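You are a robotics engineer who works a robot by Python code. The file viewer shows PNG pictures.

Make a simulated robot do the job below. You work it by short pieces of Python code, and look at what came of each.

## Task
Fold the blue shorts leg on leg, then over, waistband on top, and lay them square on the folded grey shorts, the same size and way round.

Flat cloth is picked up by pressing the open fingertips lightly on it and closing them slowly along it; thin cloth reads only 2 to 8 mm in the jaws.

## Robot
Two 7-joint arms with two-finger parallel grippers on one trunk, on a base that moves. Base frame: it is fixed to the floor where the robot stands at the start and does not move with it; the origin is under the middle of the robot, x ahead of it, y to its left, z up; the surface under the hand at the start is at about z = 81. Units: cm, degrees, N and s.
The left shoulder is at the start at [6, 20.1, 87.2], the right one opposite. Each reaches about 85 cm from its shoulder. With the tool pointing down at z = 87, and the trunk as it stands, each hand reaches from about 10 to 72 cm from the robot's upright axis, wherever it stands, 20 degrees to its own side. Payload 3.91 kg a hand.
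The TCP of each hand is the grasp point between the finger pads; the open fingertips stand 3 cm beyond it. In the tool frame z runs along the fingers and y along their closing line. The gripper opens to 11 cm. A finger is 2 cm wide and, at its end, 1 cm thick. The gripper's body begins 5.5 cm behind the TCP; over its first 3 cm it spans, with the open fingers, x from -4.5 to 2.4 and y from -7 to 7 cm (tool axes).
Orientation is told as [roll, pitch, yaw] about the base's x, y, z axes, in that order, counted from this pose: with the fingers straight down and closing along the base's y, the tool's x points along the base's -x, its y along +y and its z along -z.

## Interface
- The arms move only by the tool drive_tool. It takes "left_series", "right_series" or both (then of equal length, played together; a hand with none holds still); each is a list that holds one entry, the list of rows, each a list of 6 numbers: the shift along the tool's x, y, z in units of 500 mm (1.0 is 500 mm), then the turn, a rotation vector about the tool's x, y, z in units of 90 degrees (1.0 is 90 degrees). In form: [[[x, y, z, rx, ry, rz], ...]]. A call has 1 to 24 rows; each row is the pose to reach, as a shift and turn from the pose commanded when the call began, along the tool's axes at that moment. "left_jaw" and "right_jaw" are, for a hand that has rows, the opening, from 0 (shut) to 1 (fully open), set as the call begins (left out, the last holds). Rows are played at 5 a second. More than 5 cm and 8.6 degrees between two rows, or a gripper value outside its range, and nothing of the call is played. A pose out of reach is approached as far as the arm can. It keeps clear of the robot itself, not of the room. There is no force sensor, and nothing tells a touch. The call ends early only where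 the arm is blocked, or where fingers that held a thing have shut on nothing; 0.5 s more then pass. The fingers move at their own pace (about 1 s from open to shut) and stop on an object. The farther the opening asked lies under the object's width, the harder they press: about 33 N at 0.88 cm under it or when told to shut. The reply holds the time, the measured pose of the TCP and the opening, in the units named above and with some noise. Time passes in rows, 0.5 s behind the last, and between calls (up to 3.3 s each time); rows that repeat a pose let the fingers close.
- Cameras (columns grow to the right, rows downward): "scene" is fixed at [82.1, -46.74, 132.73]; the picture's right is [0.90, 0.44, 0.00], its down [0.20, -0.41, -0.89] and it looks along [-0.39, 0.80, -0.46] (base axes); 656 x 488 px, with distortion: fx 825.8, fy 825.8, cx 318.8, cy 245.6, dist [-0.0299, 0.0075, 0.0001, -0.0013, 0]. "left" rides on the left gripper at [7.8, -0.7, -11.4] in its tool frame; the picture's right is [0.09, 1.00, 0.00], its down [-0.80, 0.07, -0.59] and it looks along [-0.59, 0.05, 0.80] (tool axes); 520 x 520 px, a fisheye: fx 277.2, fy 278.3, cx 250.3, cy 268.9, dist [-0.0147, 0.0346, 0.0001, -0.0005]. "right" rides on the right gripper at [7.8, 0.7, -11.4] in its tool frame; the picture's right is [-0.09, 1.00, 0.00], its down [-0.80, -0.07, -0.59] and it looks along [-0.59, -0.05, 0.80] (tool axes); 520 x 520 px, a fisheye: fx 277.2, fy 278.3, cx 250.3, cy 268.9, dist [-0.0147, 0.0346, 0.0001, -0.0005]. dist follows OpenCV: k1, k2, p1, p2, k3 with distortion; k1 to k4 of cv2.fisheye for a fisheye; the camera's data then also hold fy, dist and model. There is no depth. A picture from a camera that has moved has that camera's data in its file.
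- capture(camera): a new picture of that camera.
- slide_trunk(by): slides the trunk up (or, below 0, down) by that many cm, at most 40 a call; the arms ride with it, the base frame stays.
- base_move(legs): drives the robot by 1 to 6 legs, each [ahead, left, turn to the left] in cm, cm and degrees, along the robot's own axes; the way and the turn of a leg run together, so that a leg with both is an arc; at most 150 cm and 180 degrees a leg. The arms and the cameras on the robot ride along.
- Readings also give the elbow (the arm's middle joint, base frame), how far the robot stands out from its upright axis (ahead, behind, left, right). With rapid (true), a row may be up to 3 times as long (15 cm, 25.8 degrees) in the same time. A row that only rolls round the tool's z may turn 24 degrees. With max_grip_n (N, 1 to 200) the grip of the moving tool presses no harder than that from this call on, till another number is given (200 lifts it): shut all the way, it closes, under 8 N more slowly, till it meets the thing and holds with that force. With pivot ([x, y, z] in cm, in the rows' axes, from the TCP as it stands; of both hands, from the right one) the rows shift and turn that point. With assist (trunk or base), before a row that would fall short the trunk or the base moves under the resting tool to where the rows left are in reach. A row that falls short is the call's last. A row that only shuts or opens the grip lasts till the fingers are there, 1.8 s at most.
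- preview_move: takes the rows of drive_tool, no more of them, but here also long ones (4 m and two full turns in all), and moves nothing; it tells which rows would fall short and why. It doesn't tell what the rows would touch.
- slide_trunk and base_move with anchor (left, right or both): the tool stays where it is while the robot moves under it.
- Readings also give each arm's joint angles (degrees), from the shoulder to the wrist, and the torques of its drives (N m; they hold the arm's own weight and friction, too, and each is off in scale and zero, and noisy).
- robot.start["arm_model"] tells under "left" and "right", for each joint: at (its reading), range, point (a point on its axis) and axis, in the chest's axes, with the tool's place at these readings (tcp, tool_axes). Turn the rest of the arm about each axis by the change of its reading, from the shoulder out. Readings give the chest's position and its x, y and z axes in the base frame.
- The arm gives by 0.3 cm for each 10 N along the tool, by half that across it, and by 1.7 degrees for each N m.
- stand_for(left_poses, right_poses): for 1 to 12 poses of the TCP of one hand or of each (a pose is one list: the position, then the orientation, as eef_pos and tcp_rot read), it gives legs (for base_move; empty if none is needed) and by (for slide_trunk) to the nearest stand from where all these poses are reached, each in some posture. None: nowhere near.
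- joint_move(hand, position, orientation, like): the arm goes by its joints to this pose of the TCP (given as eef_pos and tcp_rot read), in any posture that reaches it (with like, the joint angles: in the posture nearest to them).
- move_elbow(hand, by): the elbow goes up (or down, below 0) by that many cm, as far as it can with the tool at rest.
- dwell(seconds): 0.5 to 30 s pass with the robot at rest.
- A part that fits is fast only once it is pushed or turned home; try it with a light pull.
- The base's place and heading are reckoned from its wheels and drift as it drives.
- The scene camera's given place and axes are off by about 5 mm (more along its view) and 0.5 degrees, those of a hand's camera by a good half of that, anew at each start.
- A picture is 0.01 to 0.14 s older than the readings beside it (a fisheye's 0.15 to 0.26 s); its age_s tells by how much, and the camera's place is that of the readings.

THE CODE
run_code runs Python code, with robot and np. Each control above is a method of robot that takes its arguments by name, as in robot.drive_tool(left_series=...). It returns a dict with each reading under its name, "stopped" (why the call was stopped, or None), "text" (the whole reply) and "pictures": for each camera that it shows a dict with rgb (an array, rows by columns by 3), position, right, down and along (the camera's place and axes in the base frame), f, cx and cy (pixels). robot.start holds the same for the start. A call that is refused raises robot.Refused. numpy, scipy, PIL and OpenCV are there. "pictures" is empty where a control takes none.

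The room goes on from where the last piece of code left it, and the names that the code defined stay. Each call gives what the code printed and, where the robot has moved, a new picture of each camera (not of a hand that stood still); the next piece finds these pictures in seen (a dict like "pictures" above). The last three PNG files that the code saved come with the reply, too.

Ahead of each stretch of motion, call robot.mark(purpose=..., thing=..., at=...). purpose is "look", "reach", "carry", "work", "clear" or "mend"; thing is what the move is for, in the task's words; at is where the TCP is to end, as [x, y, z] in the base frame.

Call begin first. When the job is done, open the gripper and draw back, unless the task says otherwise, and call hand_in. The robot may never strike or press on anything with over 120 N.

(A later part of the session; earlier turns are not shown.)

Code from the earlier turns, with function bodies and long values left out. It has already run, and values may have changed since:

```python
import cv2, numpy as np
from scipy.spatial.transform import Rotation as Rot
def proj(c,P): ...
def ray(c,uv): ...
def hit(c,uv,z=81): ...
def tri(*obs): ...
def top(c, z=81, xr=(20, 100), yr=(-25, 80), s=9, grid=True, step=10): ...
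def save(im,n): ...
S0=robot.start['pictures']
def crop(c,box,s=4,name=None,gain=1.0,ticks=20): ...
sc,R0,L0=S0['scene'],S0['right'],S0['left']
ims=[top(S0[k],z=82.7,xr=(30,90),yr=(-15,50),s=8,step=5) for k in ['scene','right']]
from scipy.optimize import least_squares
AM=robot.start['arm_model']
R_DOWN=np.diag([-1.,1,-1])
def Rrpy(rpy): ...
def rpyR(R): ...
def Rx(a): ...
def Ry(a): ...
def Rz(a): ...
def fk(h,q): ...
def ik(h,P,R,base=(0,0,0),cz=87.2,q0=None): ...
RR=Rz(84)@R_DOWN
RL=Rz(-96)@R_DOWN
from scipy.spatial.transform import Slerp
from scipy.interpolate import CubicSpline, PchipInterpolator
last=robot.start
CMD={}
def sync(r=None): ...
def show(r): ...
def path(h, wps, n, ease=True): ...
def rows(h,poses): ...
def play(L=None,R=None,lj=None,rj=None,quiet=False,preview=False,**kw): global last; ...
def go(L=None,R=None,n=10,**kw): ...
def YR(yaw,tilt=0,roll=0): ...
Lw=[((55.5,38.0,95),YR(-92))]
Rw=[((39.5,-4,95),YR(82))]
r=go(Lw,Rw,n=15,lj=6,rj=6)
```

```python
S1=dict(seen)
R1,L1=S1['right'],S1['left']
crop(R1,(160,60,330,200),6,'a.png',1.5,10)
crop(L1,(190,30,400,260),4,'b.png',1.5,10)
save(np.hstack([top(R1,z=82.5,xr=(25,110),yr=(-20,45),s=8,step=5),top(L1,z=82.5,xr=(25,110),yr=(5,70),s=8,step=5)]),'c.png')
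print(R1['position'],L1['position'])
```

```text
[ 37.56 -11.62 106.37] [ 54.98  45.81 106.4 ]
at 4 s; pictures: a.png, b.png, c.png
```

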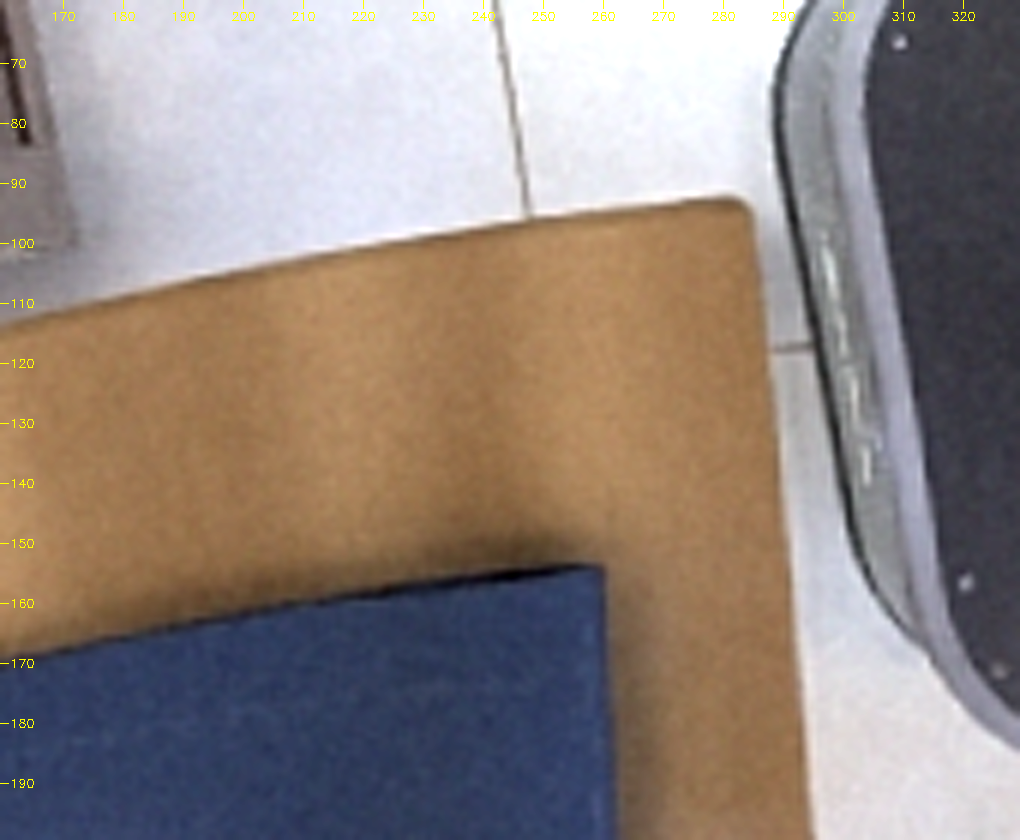

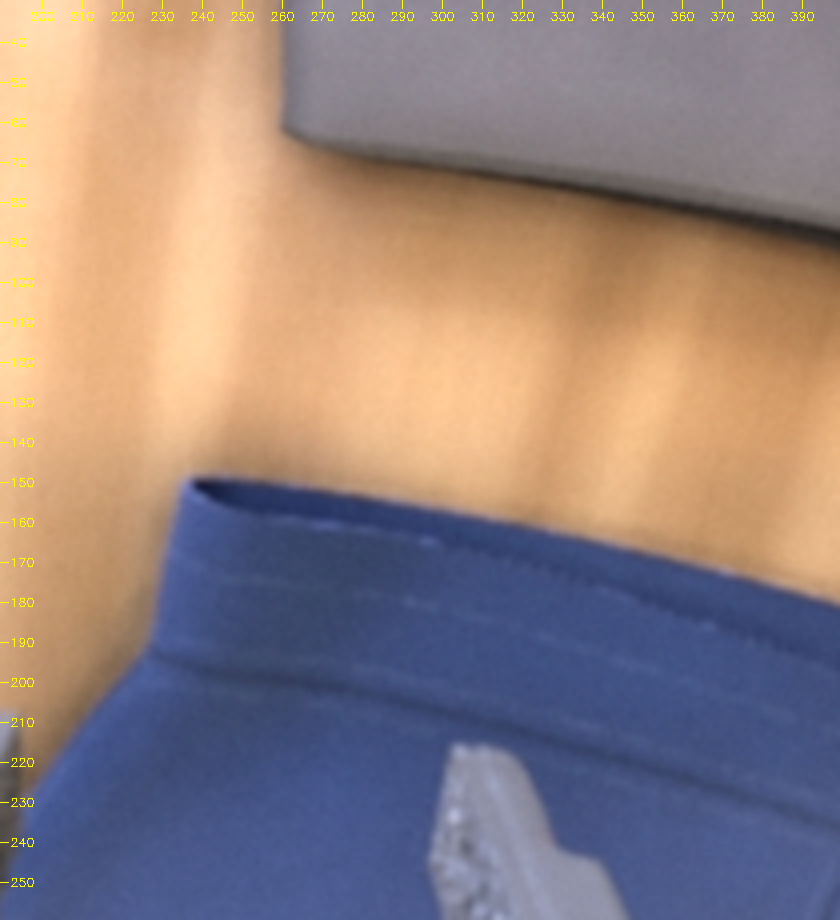

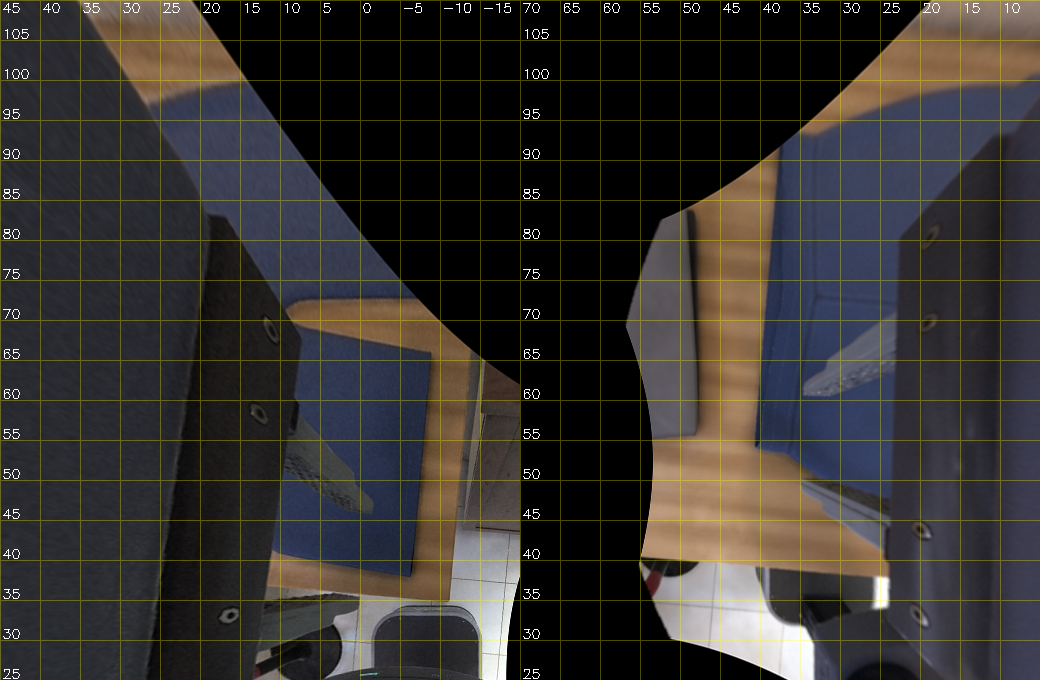

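```python
S1s=S1['scene']
OBS={
 'tabc':[('right',R0,(210,85)),('left',L0,(26.5,98.5)),('right',R1,(284.5,92))],
 'hemc':[('right',R0,(246.7,103)),('left',L0,(46,115.5)),('scene',sc,(77.5,453.5)),('right',R1,(260,153.7))],
 'hemi':[('right',R0,(247,272)),('left',L0,(68,264)),('right',R1,(21.5,212))],
 'crotch':[('right',R0,(344.5,286)),('left',L0,(158,292)),('scene',sc,(493,460)),('right',R1,(70,326))],
 'wc':[('right',R0,(494,209)),('scene',sc,(432,259.5)),('left',L1,(237,149.5))],
 'ws':[('right',R0,(481,204)),('scene',sc,(414,277)),('left',L0,(322,221)),('left',L1,(227.5,192))],
 'wmid':[('scene',sc,(566,335)),('left',L1,(406,240)),('right',R0,(437,286))],
 'gfn':[('scene',sc,(459,230)),('left',L0,(384,248)),('right',R0,(516,217)),('left',L1,(260,62))],
 'gwn':[('scene',sc,(498,163)),('left',L0,(489,250))],
 'gwf':[('scene',sc,(624,181)),('left',L0,(453,318))],
}
def adj(c,d):
    A=np.stack([c['right'],c['down'],c['along']],1); A2=A@Rot.from_rotvec(np.radians(d[3:])).as_matrix()
    o=dict(c);o['position']=c['position']+A@d[:3];o['right'],o['down'],o['along']=A2.T;return o
CN=['scene','left','right']
def bundle(OBS,extra=None):
    names=list(OBS);X0=np.array([tri(*[(c,uv) for _,c,uv in OBS[n]])[0] for n in names])
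    def f(x):
        D=dict(zip(CN,x[:18].reshape(3,6)));X=x[18:].reshape(-1,3);e=[]
        for n,P in zip(names,X):
            for k,c,uv in OBS[n]: e+=list((proj(adj(c,D[k]),P)-uv)/1.0)
        e+=list(D['scene']/np.array([.5,.5,.9,.4,.4,.4]))+list(D['left']/0.27)+list(D['right']/0.27)
        if extra: e+=extra(D,dict(zip(names,X)))
        return np.array(e)
    s=least_squares(f,np.r_[np.zeros(18),X0.ravel()],loss='soft_l1')
    D=dict(zip(CN,s.x[:18].reshape(3,6)));X=dict(zip(names,s.x[18:].reshape(-1,3)))
    for n in names: print(n,X[n],[ (proj(adj(c,D[k]),X[n])-uv).round(1).tolist() for k,c,uv in OBS[n]])
    print(D);return D,X
D,X=bundle(OBS)
crop(S1s,(20,290,160,400),6,'a.png',1.2,10)
crop(S1s,(380,150,500,230),8,'b.png',1.2,10)
crop(R1,(280,0,520,300),3,'c.png',1.8,20);
```

```text
tabc [ 34.59 -10.98  81.61] [[-0.1, 0.2], [-0.1, -0.4], [-0.1, 0.1]]
hemc [37.8  -6.26 82.9 ] [[0.0, 0.8], [0.0, -0.4], [0.0, -0.1], [0.1, -0.1]]
hemi [65.31 -8.84 82.8 ] [[0.1, -0.7], [0.2, 0.1], [-0.4, 0.0]]
crotch [71.01  9.6  82.36] [[0.2, 0.2], [0.7, 1.5], [-0.5, 0.1], [-0.1, -0.5]]
wc [54.38 40.5  83.54] [[0.1, 0.3], [-0.9, 0.0], [0.4, -0.1]]
ws [53.6  36.44 82.95] [[-1.2, -0.1], [-0.3, -0.3], [-0.3, 1.1], [-0.2, -0.4]]
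wmid [73.18 32.46 82.52] [[2.9, -0.2], [-1.0, 0.3], [0.4, -1.3]]
gfn [55.75 47.65 84.7 ] [[0.5, 0.4], [0.6, -1.3], [1.2, 1.3], [-0.1, 0.3]]
gwn [53.71 74.14 84.21] [[-0.2, 0.3], [0.3, 0.5]]
gwf [72.77 75.68 84.17] [[0.1, -0.1], [-0.1, -0.2]]
{'scene': array([-0.4 , -0.03, -0.45, -0.24, -0.2 ,  0.09]), 'left': array([ 0.12,  0.22,  0.19, -0.21,  0.07,  0.17]), 'right': array([ 0.02,  0.04,  0.04, -0.01,  0.13,  0.29])}
at 4 s; pictures: a.png, b.png, c.png
```

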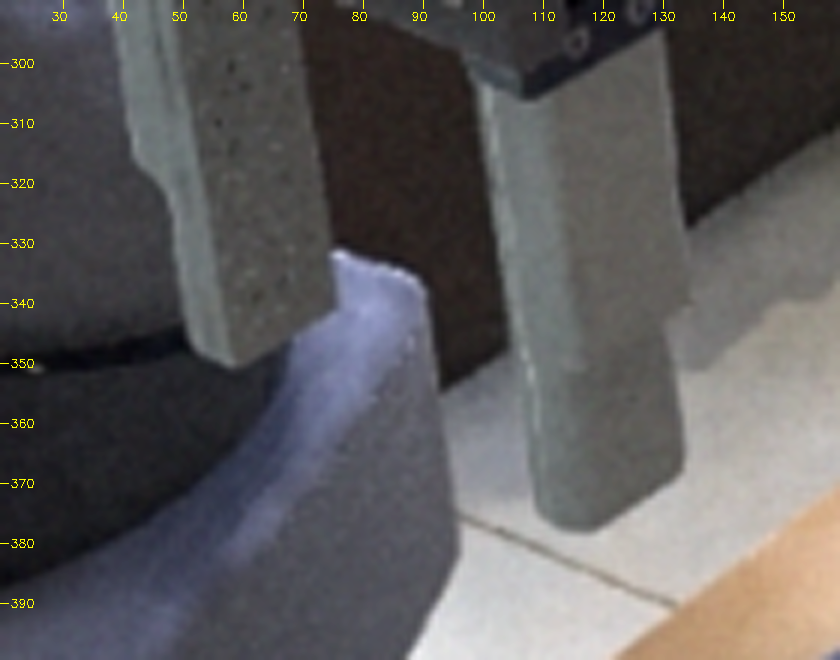

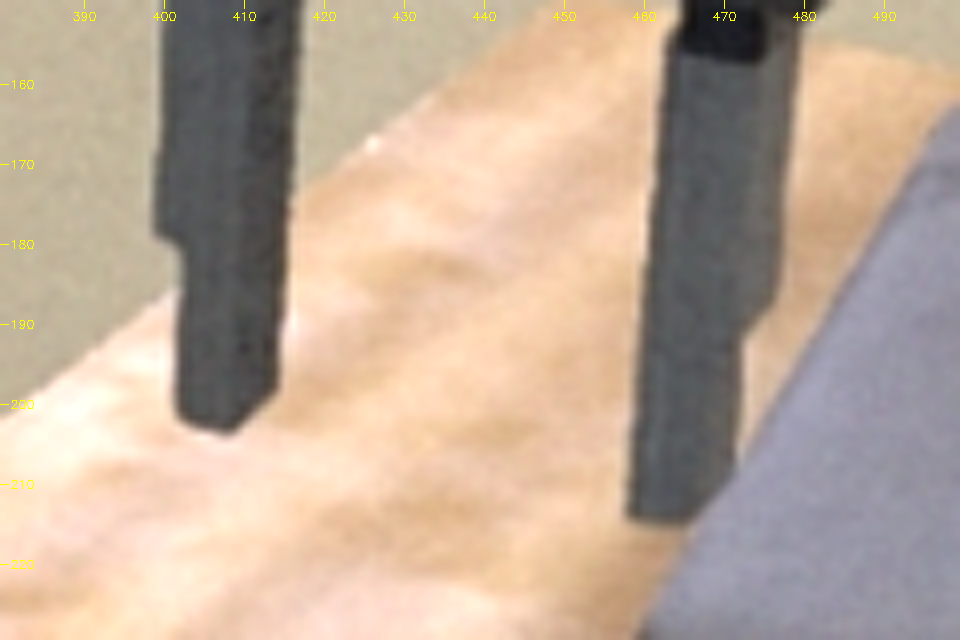

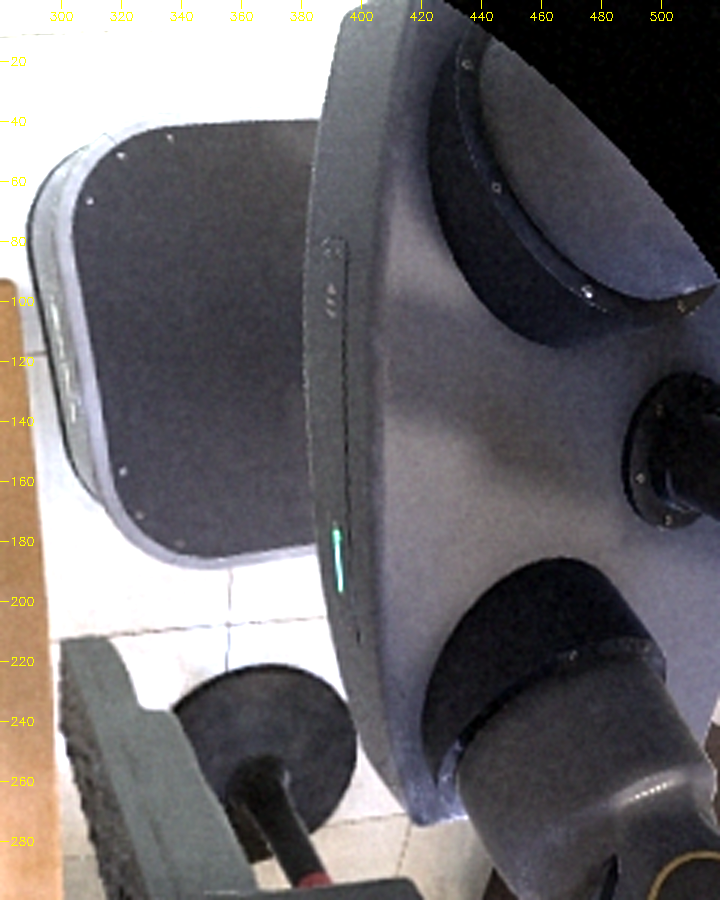

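```python
def tp(h,loc,r=None):
    r=r or last
    return np.array(r[h+'_eef_pos'])+Rrpy(r[h+'_tcp_rot'])@np.array(loc,float)
scA=adj(sc,D['scene'])
for h in ['right','left']:
    for loc in [(1,3,3),(-1,3,3),(1,4,3),(-1,4,3),(1,-3,3),(-1,-3,3),(1,-4,3),(-1,-4,3)]:
        print(h,loc,tp(h,loc),proj(scA,tp(h,loc)),proj(adj(S1[h],D[h]),tp(h,loc)))
print('LED',tri((scA,(23,453)),(R1,(391.5,177))),tri((scA,(42,435)),(R1,(393,196))))
for uv in [(381,125),(386,40),(395,5),(415,272),(390,200)]: print('chest',hit(R1,uv,55),hit(R1,uv,58))
for uv in [(289,80),(300,145),(296,56),(313,166)]: print('base low',hit(R1,uv,5),hit(R1,uv,10))
for uv in [(303,80),(330,38),(380,38),(350,189),(315,160)]: print('base top',hit(R1,uv,25))
```

```text
right (1, 3, 3) [36.3  -4.59 92.06] [ 62.02 354.29] [298.21 211.6 ]
right (-1, 3, 3) [36.58 -2.61 92.05] [ 79.99 343.4 ] [298.31 241.61]
right (1, 4, 3) [35.31 -4.45 92.06] [ 54.28 350.52] [315.29 210.62]
right (-1, 4, 3) [35.59 -2.47 92.06] [ 72.27 339.78] [314.38 240.5 ]
right (1, -3, 3) [42.24 -5.44 92.05] [110.93 378.09] [194.37 220.58]
right (-1, -3, 3) [42.53 -3.46 92.04] [128.68 366.22] [200.61 249.51]
right (1, -4, 3) [43.23 -5.58 92.04] [119.52 382.27] [178.09 222.46]
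right (-1, -4, 3) [43.52 -3.6  92.04] [137.22 370.22] [185.18 250.94]
left (1, 3, 3) [58.45 38.89 92.11] [463.79 208.3 ] [301.41 213.85]
left (-1, 3, 3) [58.38 36.89 92.12] [458.05 214.73] [295.56 243.38]
left (1, 4, 3) [59.45 38.86 92.11] [471.96 209.97] [317.98 215.67]
left (-1, 4, 3) [59.38 36.86 92.12] [466.34 216.45] [311.25 244.76]
left (1, -3, 3) [52.45 39.09 92.1 ] [416.13 198.57] [196.45 205.7 ]
left (-1, -3, 3) [52.38 37.09 92.11] [409.76 204.68] [196.8  236.14]
left (1, -4, 3) [51.45 39.12 92.1 ] [408.41 197.  ] [179.33 204.92]
left (-1, -4, 3) [51.38 37.12 92.11] [401.94 203.06] [180.68 235.2 ]
LED (array([18.25,  3.98, 67.17]), [np.float64(0.1626024624694024), np.float64(0.16256981747584331)]) (array([18.04,  7.32, 67.24]), [np.float64(0.11844309756715335), np.float64(0.11840571682597859)])
chest [14.23 -2.05 55.  ] [15.6  -2.61 58.  ]
chest [ 11.22 -18.2   55.  ] [ 12.76 -17.81  58.  ]
chest [  8.28 -24.82  55.  ] [  9.99 -24.05  58.  ]
chest [ 3.89 36.09 55.  ] [ 5.86 33.31 58.  ]
chest [12.75 14.21 55.  ] [14.2 12.7 58. ]
base low [ 23.45 -13.39   5.  ] [ 24.15 -13.3   10.  ]
base low [24.06 10.8   5.  ] [24.73  9.7  10.  ]
base low [ 19.35 -21.47   5.  ] [ 20.24 -20.99  10.  ]
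base low [20.5  19.73  5.  ] [21.34 18.18 10.  ]
base top [ 22.39 -12.42  25.  ]
base top [ 12.54 -23.5   25.  ]
base top [ -2.34 -22.67  25.  ]
base top [12.75 23.11 25.  ]
base top [22.98 11.76 25.  ]
at 4 s; pictures: none, as the robot has not moved
```

```python
r=go([((57.5,37.6,84.85),YR(-96))],[((41.6,-3.9,84.85),YR(81))],n=8)
```

```text
left pos [57.37, 37.58, 85.28] cmd [57.5  37.6  84.85] rot [0.1, -0.3, -96.0] w 5.93 q [16.2, 39.0, 10.3, 56.6, -26.3, 82.5, -101.4] tq [-3.72, -7.97, 1.29, -5.68, 0.04, -0.29, 0.01] elb [26.4, 34.7, 109.9]
right pos [41.42, -3.94, 85.23] cmd [41.6  -3.9  84.85] rot [-0.3, 0.0, 80.9] w 6.03 q [-28.3, 27.9, 4.3, 97.5, -20.8, 66.9, -38.5] tq [-2.53, -8.23, 0.86, -4.58, -0.28, -0.2, -0.07] elb [19.9, -23.4, 117.9]
stopped None base [0.02, -0.13, 0.0] chest [0.1, 0.05, 87.23] t 6.0
at 6 s; pictures: scene, right, left
```

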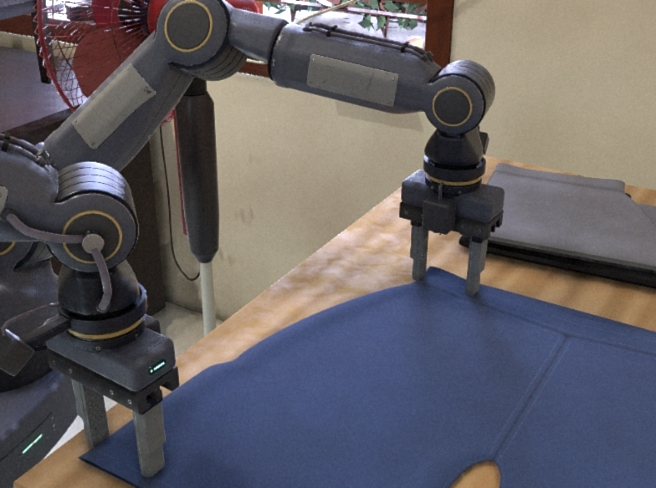

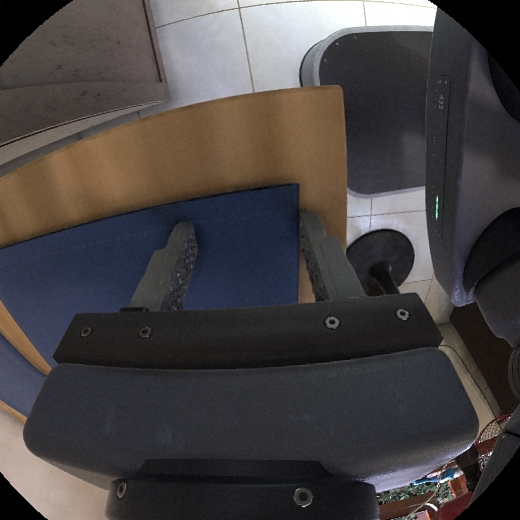

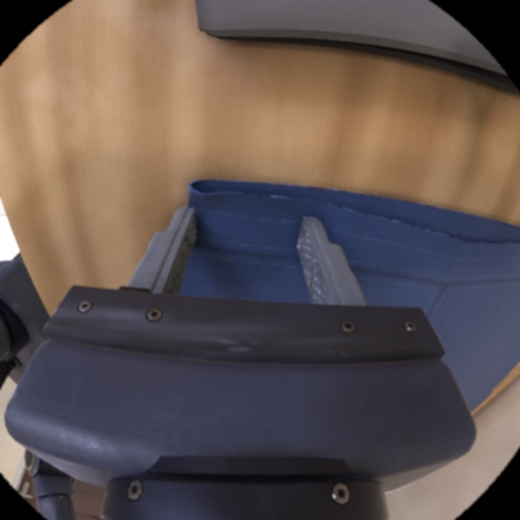

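```python
S2=dict(seen)
crop(S2['scene'],(60,400,190,488),7,'a.png',1.4,10)
crop(S2['scene'],(390,240,520,320),7,'b.png',1.4,10)
save(np.hstack([crop(S2['right'],(160,160,360,320),3,None,1.8,20),crop(S2['left'],(150,160,350,320),3,None,1.4,20)]),'c.png')
```

```text
at 6 s; pictures: a.png, b.png, c.png
```

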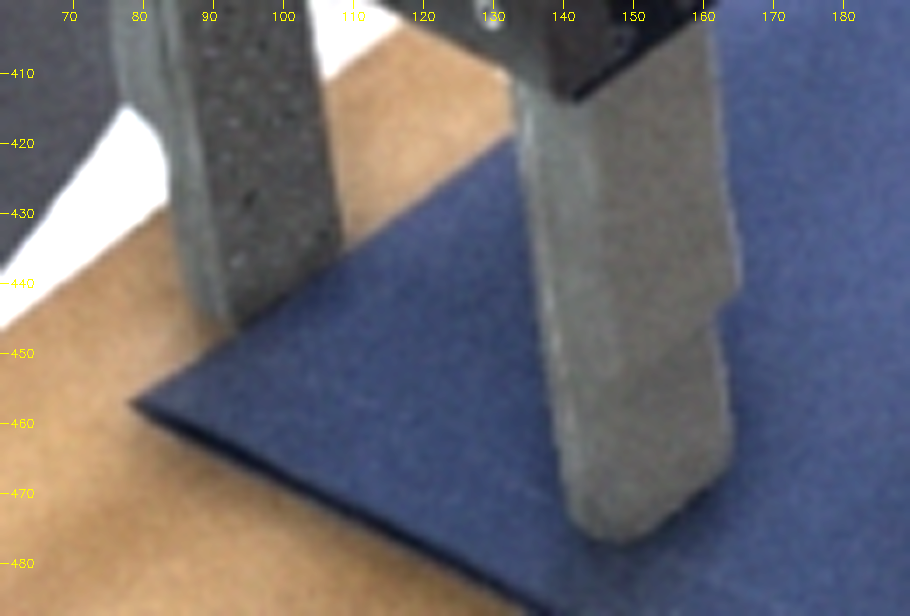

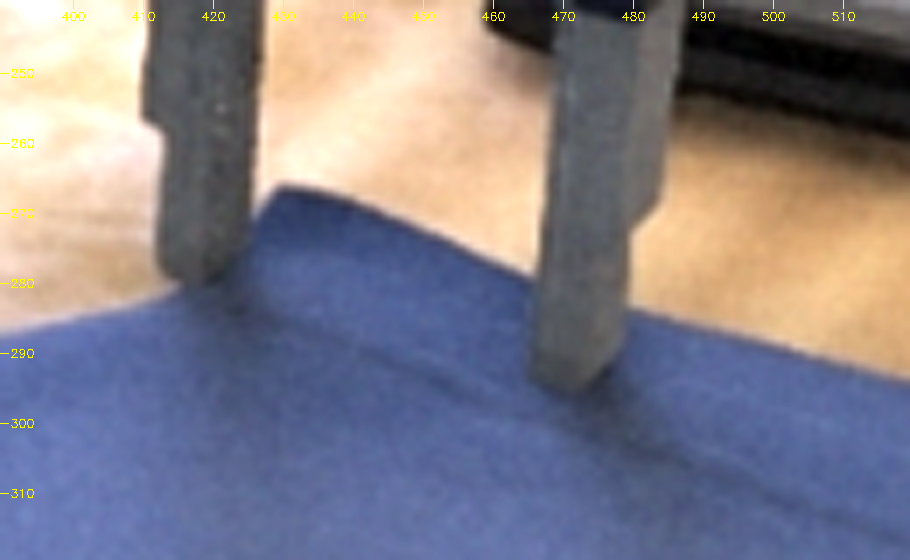

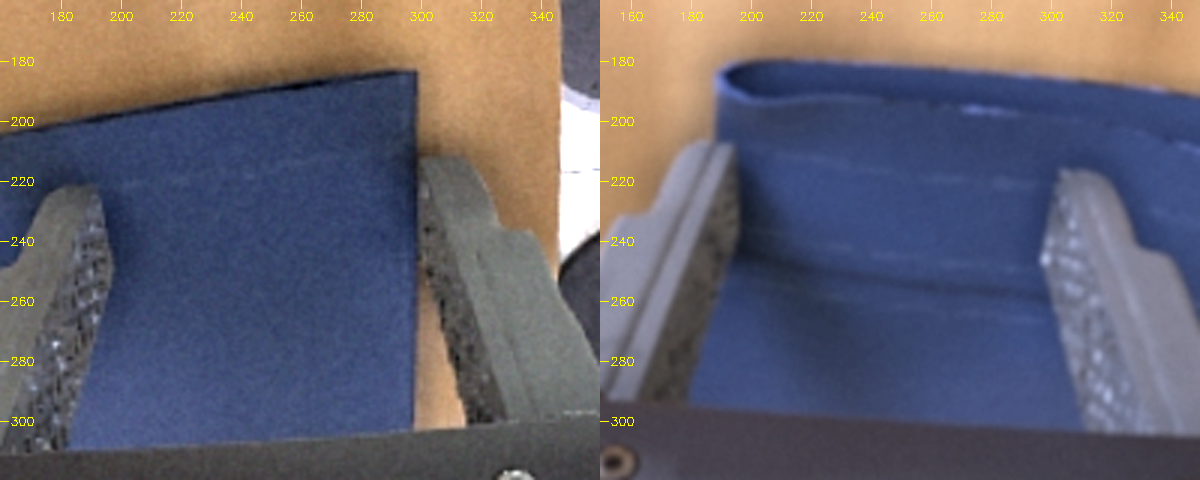

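```python
robot.mark(purpose='work',thing='blue shorts: pinch the near waist corner and near hem corner',at=[41.6,-3.9,85.0])
def hold(h,n,dz=0): 
    P,R=CMD[h]; return [(P+np.array([0,0,dz*min(1,(i+1)/3)]),R) for i in range(n)]
r=play(hold('left',10,0.1),hold('right',10,0.1),lj=0,rj=0,max_grip_n=7.5)
print(r['text'])
```

```text
left pos [57.44, 37.46, 85.33] cmd [57.5  37.6  84.95] rot [0.2, -0.2, -96.3] w 0.99 q [16.1, 38.8, 10.3, 56.7, -26.3, 82.4, -101.5] tq [-2.75, -8.9, 0.48, -6.54, -0.42, -0.09, 0.0] elb [26.4, 34.7, 109.9]
right pos [41.61, -3.89, 85.24] cmd [41.6  -3.9  84.95] rot [-0.2, -0.2, 80.7] w 0.6 q [-28.1, 28.1, 4.3, 97.0, -20.6, 67.1, -38.5] tq [-3.18, -7.94, 1.14, -3.42, 0.16, 0.51, -0.05] elb [20.0, -23.3, 117.8]
stopped None base [0.03, -0.13, 0.0] chest [0.14, 0.04, 87.2] t 12.7
time: 12.7
left_eef_pos: [57.44, 37.46, 85.33]
left_tcp_rot: [0.2, -0.2, -96.3]
left_gripper_width: 0.99
left_joint angles: [16.1, 38.8, 10.3, 56.7, -26.3, 82.4, -101.5]
left_joint torques: [-2.75, -8.9, 0.48, -6.54, -0.42, -0.09, 0.0]
left_elbow: [26.4, 34.7, 109.9]
right_eef_pos: [41.61, -3.89, 85.24]
right_tcp_rot: [-0.2, -0.2, 80.7]
right_gripper_width: 0.6
right_joint angles: [-28.1, 28.1, 4.3, 97.0, -20.6, 67.1, -38.5]
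right_joint torques: [-3.18, -7.94, 1.14, -3.42, 0.16, 0.51, -0.05]
right_elbow: [20.0, -23.3, 117.8]
left joints allow a turn about the tool's z of: [80.0, -300.0]
right joints allow a turn about the tool's z of: [280.0, -170.0]
trunk travel left (down, up): [-31.6, 27.4]
robot x, y, heading: [0.03, -0.13, 0.0]
stands out: [63.0, 29.0, 48.0, 30.0]
chest position: [0.14, 0.04, 87.2]
chest axes: [[1.0, 0.0, -0.0016], [0.0, 1.0, -0.0004], [0.0016, 0.0004, 1.0]]
at 13 s; pictures: scene, right, left
```

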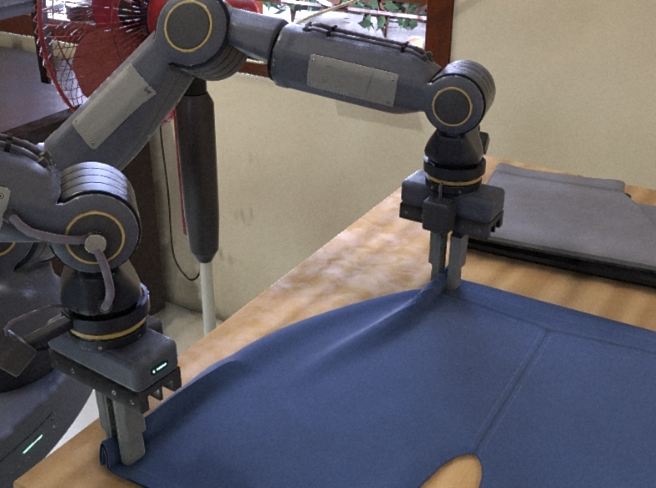

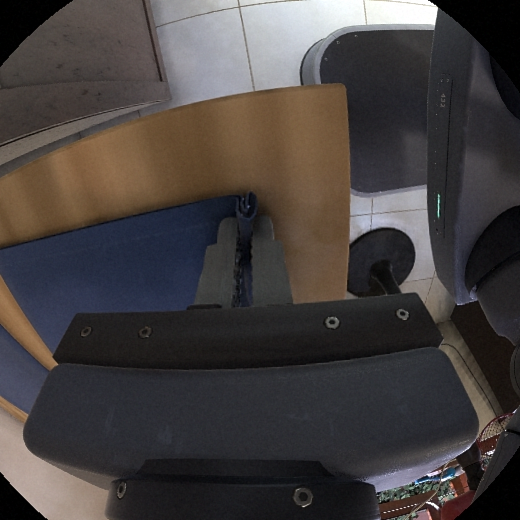

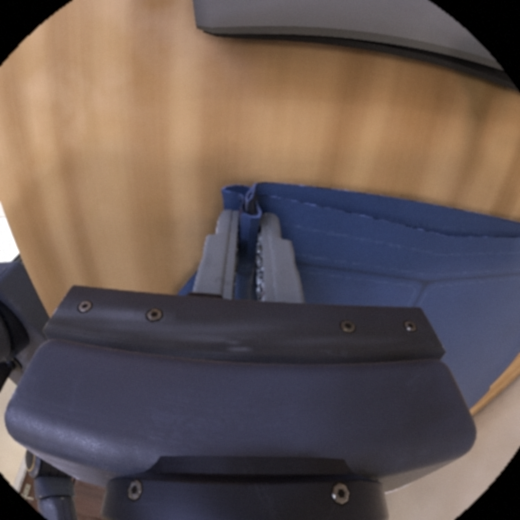

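```python
S3=dict(seen)
crop(S3['scene'],(60,400,190,488),7,'a.png',1.5,10)
crop(S3['scene'],(390,240,520,320),7,'b.png',1.5,10)
save(np.hstack([crop(S3['right'],(200,170,300,310),5,None,2.2,20),crop(S3['left'],(200,170,300,310),5,None,1.6,20)]),'c.png')
print(hit(scA,(549,331),82.5),hit(scA,(473,455),82.4))
```

```text
[71.04 32.31 82.5 ] [69.26  9.44 82.4 ]
at 13 s; pictures: a.png, b.png, c.png
```

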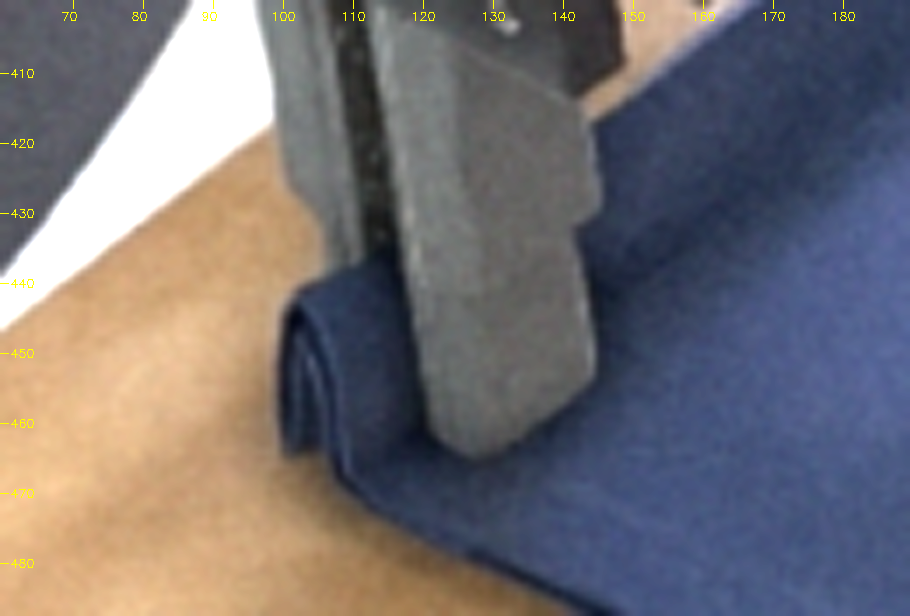

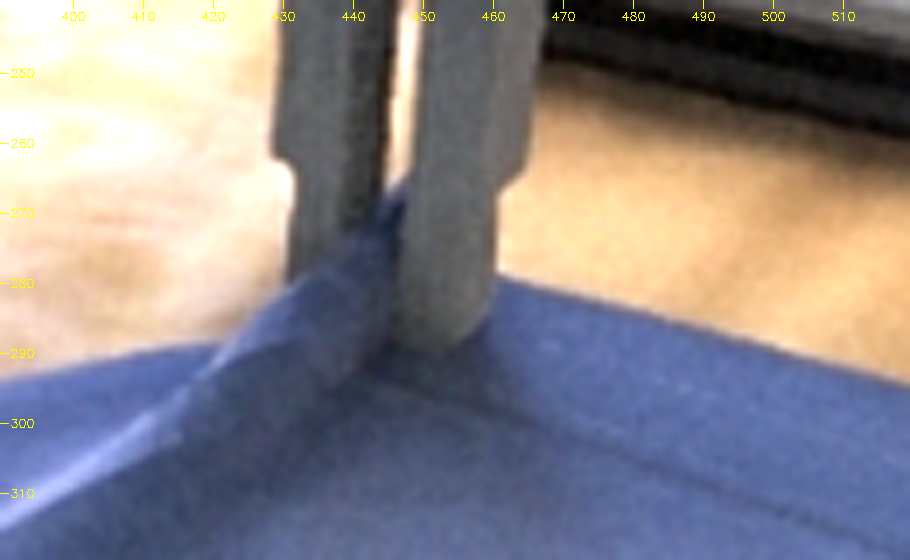

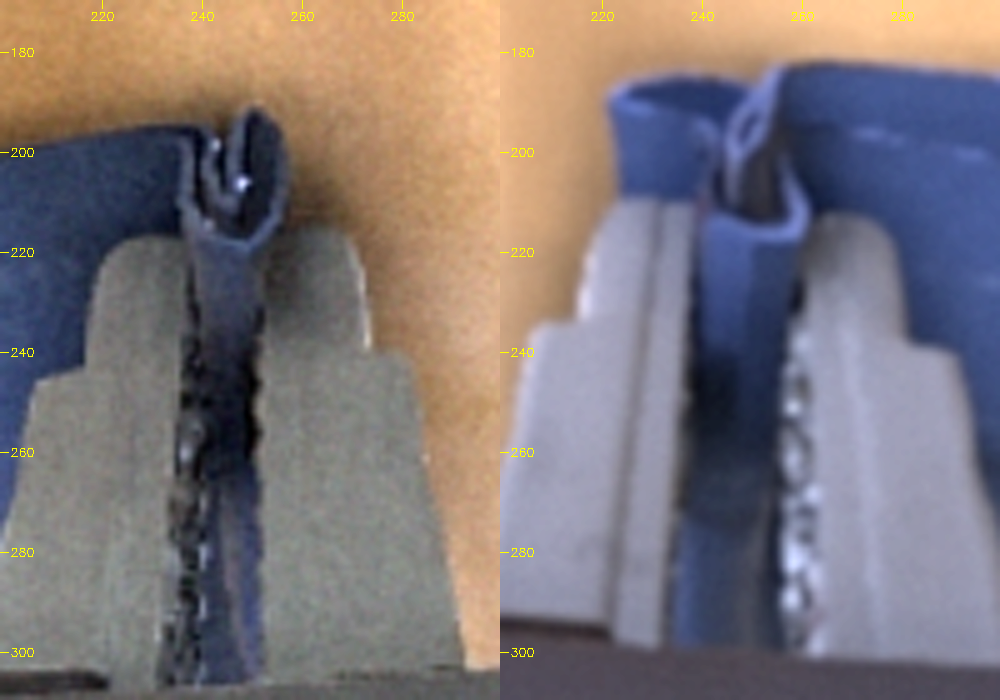

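```python
robot.mark(purpose='work',thing='blue shorts: lift the near leg and draw the shorts into reach for the leg-on-leg fold',at=[28,-5.9,103])
r=robot.slide_trunk(by=10);last=r;sync();show(r)
Lw=[((36.3,36.6,94.3),YR(-90,15))];Rw=[((27.5,-5.9,102.5),YR(90,15))]
r=go(Lw,Rw,n=16,lj=0,rj=0,max_grip_n=12)
```

```text
left pos [57.42, 37.55, 94.93] cmd [57.42 37.55 94.93] rot [0.0, -0.1, -96.2] w 0.99 q [16.5, 38.9, 11.0, 57.2, -26.9, 82.2, -101.1] tq [-4.95, -11.73, 1.59, -9.33, -0.11, 0.03, -0.05] elb [26.4, 34.8, 119.8]
right pos [41.51, -3.9, 94.95] cmd [41.51 -3.9  94.95] rot [0.2, 0.1, 80.7] w 0.6 q [-28.8, 28.1, 3.3, 97.4, -20.1, 66.9, -38.8] tq [-4.02, -11.05, 2.14, -5.85, -0.01, 0.32, 0.02] elb [20.0, -23.1, 127.8]
stopped None base [0.03, -0.13, 0.0] chest [0.23, 0.08, 97.18] t 14.5
left pos [36.26, 36.47, 94.42] cmd [36.3 36.6 94.3] rot [15.1, 0.0, -90.0] w 0.96 q [28.8, -3.8, 7.5, 116.5, -16.5, 46.6, -104.7] tq [-1.5, -4.2, 1.17, -9.32, -0.08, -0.21, 0.01] elb [4.1, 30.7, 129.3]
right pos [27.46, -5.99, 102.54] cmd [ 27.5  -5.9 102.5] rot [-15.0, 0.1, 90.0] w 0.52 q [-41.6, -0.4, 12.2, 119.1, -25.5, 70.4, -28.4] tq [-0.97, -2.49, 0.95, -6.7, -0.28, 0.01, -0.02] elb [5.8, -31.9, 128.9]
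stopped None base [0.03, -0.13, 0.0] chest [0.08, 0.05, 97.18] t 18.4
at 18 s; pictures: scene, right, left
```

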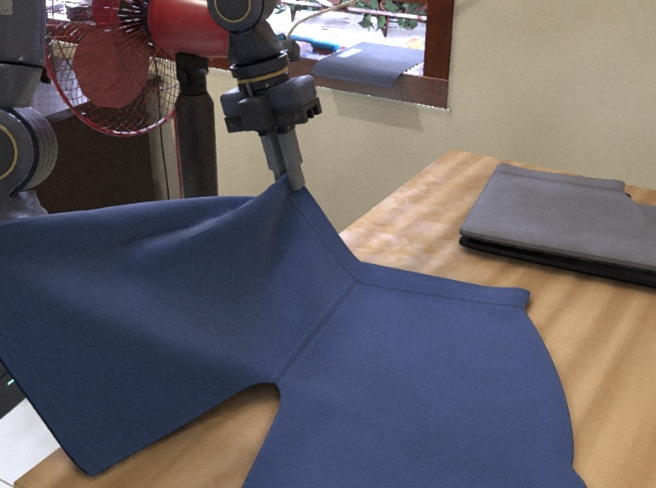

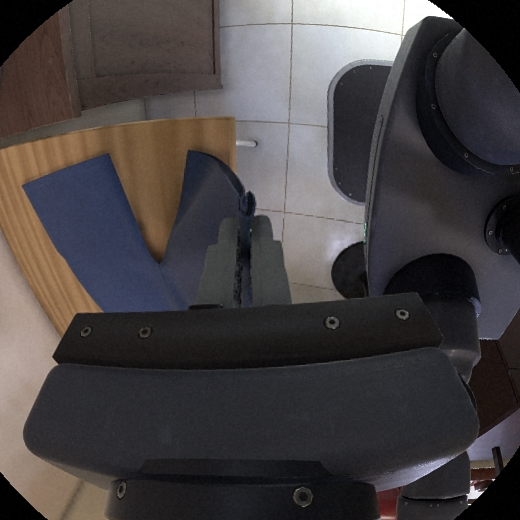

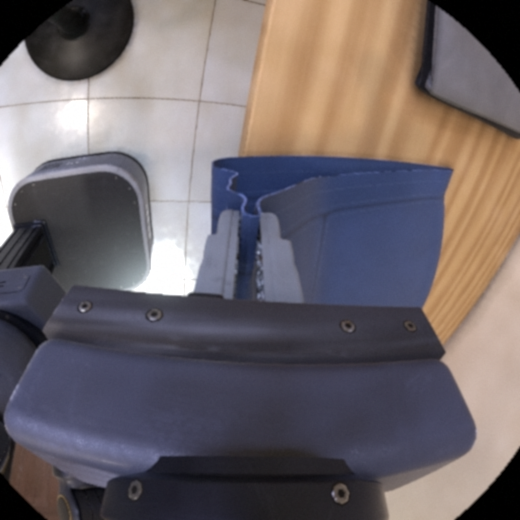

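```python
S4=dict(seen)
def A(S): return {k:adj(S[k],D[k]) for k in S}
a4=A(S4)
print('leg foot',hit(a4['right'],(256,143),0))
print('far hem outer',hit(a4['right'],(23,186),82.8),'far hem inner',hit(a4['right'],(108,153),82.7),'near hem inner',hit(a4['right'],(188,150),82.5),hit(a4['scene'],(92,475),82.5))
print('crotch',tri((a4['right'],(160,263)),(a4['scene'],(272,383))))
print('far waist',tri((a4['left'],(452,169)),(a4['scene'],(529,290))))
print('waist mid',hit(a4['scene'],(357,279),82.5),hit(a4['scene'],(360,262),82.5))
save(np.hstack([top(a4['scene'],z=82.6,xr=(25,90),yr=(-20,50),s=7,step=5),top(a4['right'],z=82.6,xr=(25,90),yr=(-20,50),s=7,step=5)]),'a.png')
crop(S4['right'],(0,100,300,320),3,'b.png',1.6)
crop(S4['left'],(180,120,480,320),3,'c.png',1.3);
```

```text
leg foot [53.02  7.85  0.  ]
far hem outer [80.65 -6.6  82.8 ] far hem inner [53.46 -8.89 82.7 ] near hem inner [40.38 -7.58 82.5 ] [40.4  -7.52 82.5 ]
crotch (array([48.78,  9.53, 83.57]), [np.float64(0.005333506073624854), np.float64(0.0055378964528497296)])
far waist (array([67.  , 39.78, 82.73]), [np.float64(0.0079433384985195), np.float64(0.006159316144557738)])
waist mid [47.28 33.64 82.5 ] [45.87 37.79 82.5 ]
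at 18 s; pictures: a.png, b.png, c.png
```

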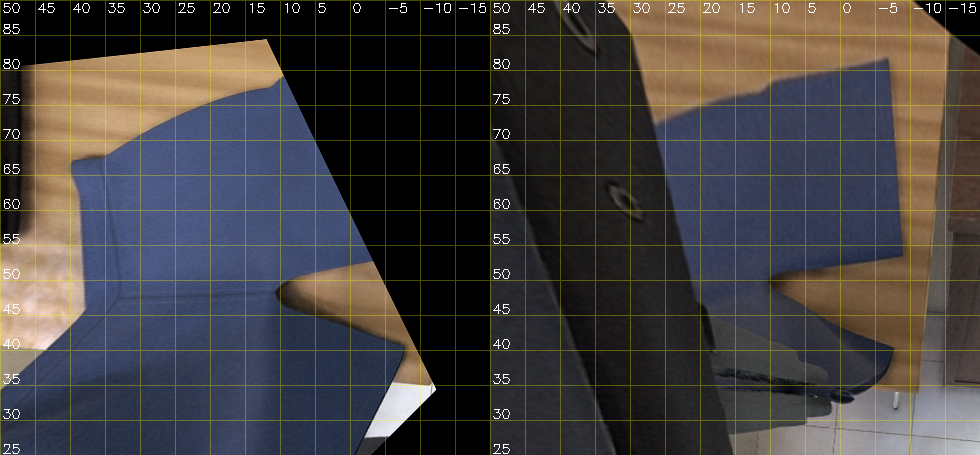

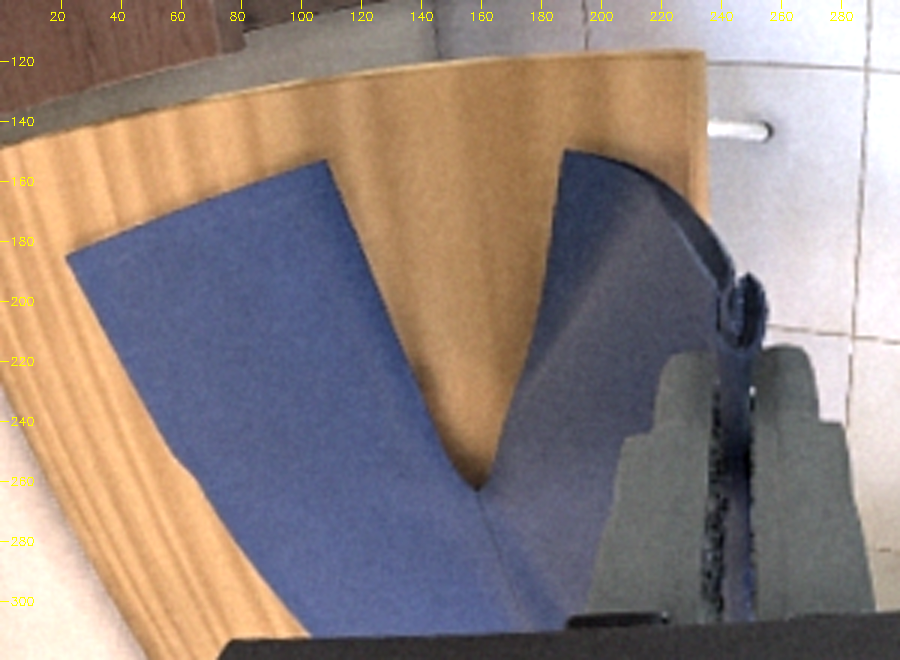

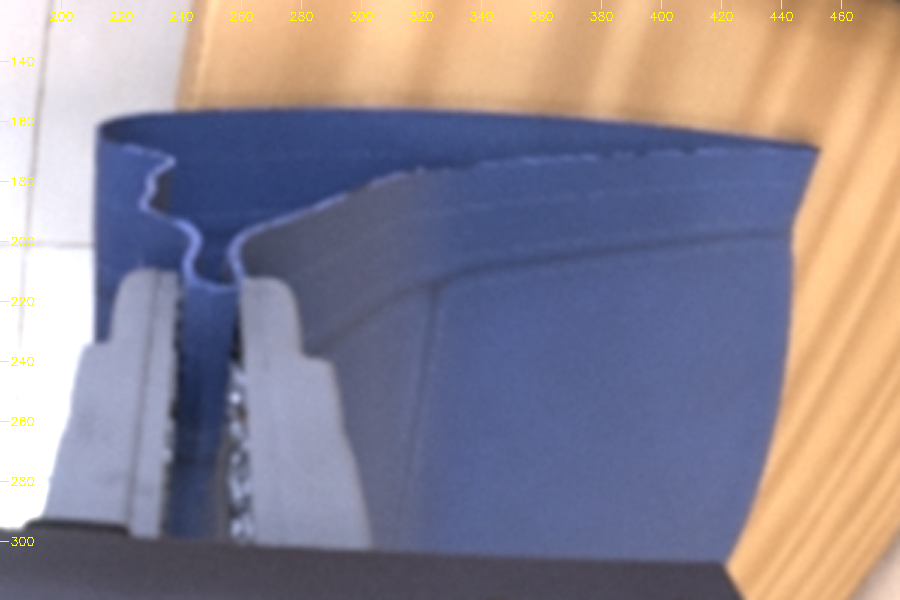

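```python
robot.mark(purpose='work',thing='blue shorts: fold the near leg over onto the far leg',at=[75,-4.6,87.5])
r=go([((42,36.6,96),YR(-89,5))],[((40,-5.6,106),YR(91,5))],n=9,quiet=True)
r=robot.base_move(legs=[[11,0,0]]);last=r;sync();show(r)
```

```text
left pos [53.08, 36.49, 96.09] cmd [53.08 36.49 96.09] rot [5.1, -0.1, -88.6] w 0.96 q [23.9, 9.3, 11.1, 98.6, -22.5, 63.9, -94.2] tq [-2.49, -6.92, 1.17, -8.67, -0.01, -0.12, -0.02] elb [22.0, 33.6, 127.8]
right pos [51.06, -5.66, 106.04] cmd [ 51.06  -5.66 106.04] rot [-5.3, 0.0, 91.2] w 0.52 q [-31.7, 17.2, 6.0, 90.9, -21.1, 80.7, -49.5] tq [-2.91, -8.55, 1.83, -6.93, -0.12, -0.01, 0.02] elb [25.6, -26.3, 129.3]
stopped None base [11.2, -0.05, 0.4] chest [11.23, 0.03, 97.18] t 22.6
at 23 s; pictures: scene, right, left
```

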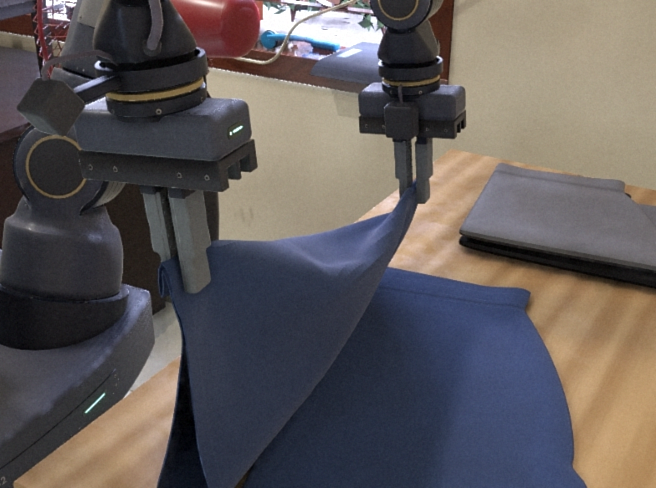

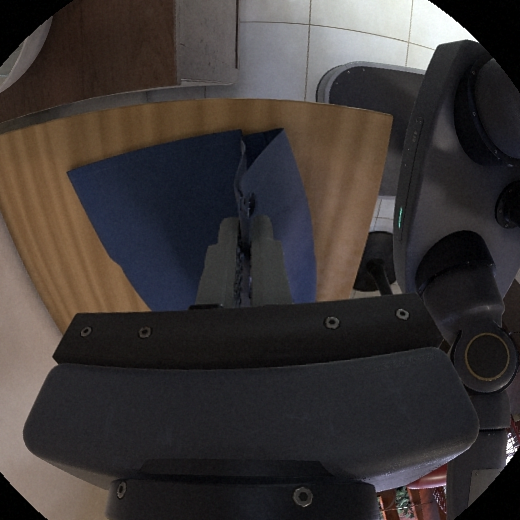

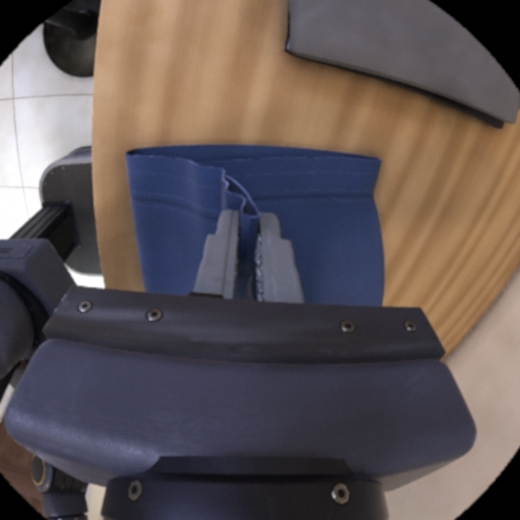

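```python
S5=dict(seen);a5=A(S5)
crop(S5['left'],(100,120,400,320),4,'a.png',1.5)
crop(S5['right'],(180,100,360,320),5,'b.png',2.0)
crop(S5['scene'],(130,160,460,488),3,'c.png',1.5)
print(a5['left']['position'],hit(a5['left'],(127,152),82.5),hit(a5['left'],(127,152),84),hit(a5['left'],(381,159),82.7))
print(hit(a5['right'],(67,172),82.8),hit(a5['right'],(241,130),82.7),hit(a5['right'],(283,128),82.7),hit(a5['right'],(392,114),81.6))
print(tri((a5['right'],(67,172)),(a4['right'],(23,186))))
```

```text
[ 51.33  43.93 107.36] [42.91 38.11 82.5 ] [43.42 38.46 84.  ] [67.33 39.77 82.7 ]
[81.67 -6.68 82.8 ] [53.84 -8.68 82.7 ] [48.73 -8.71 82.7 ] [ 34.63 -11.04  81.6 ]
(array([82.96, -6.36, 81.5 ]), [np.float64(0.07631364330156368), np.float64(0.07621984557831)])
at 23 s; pictures: a.png, b.png, c.png
```

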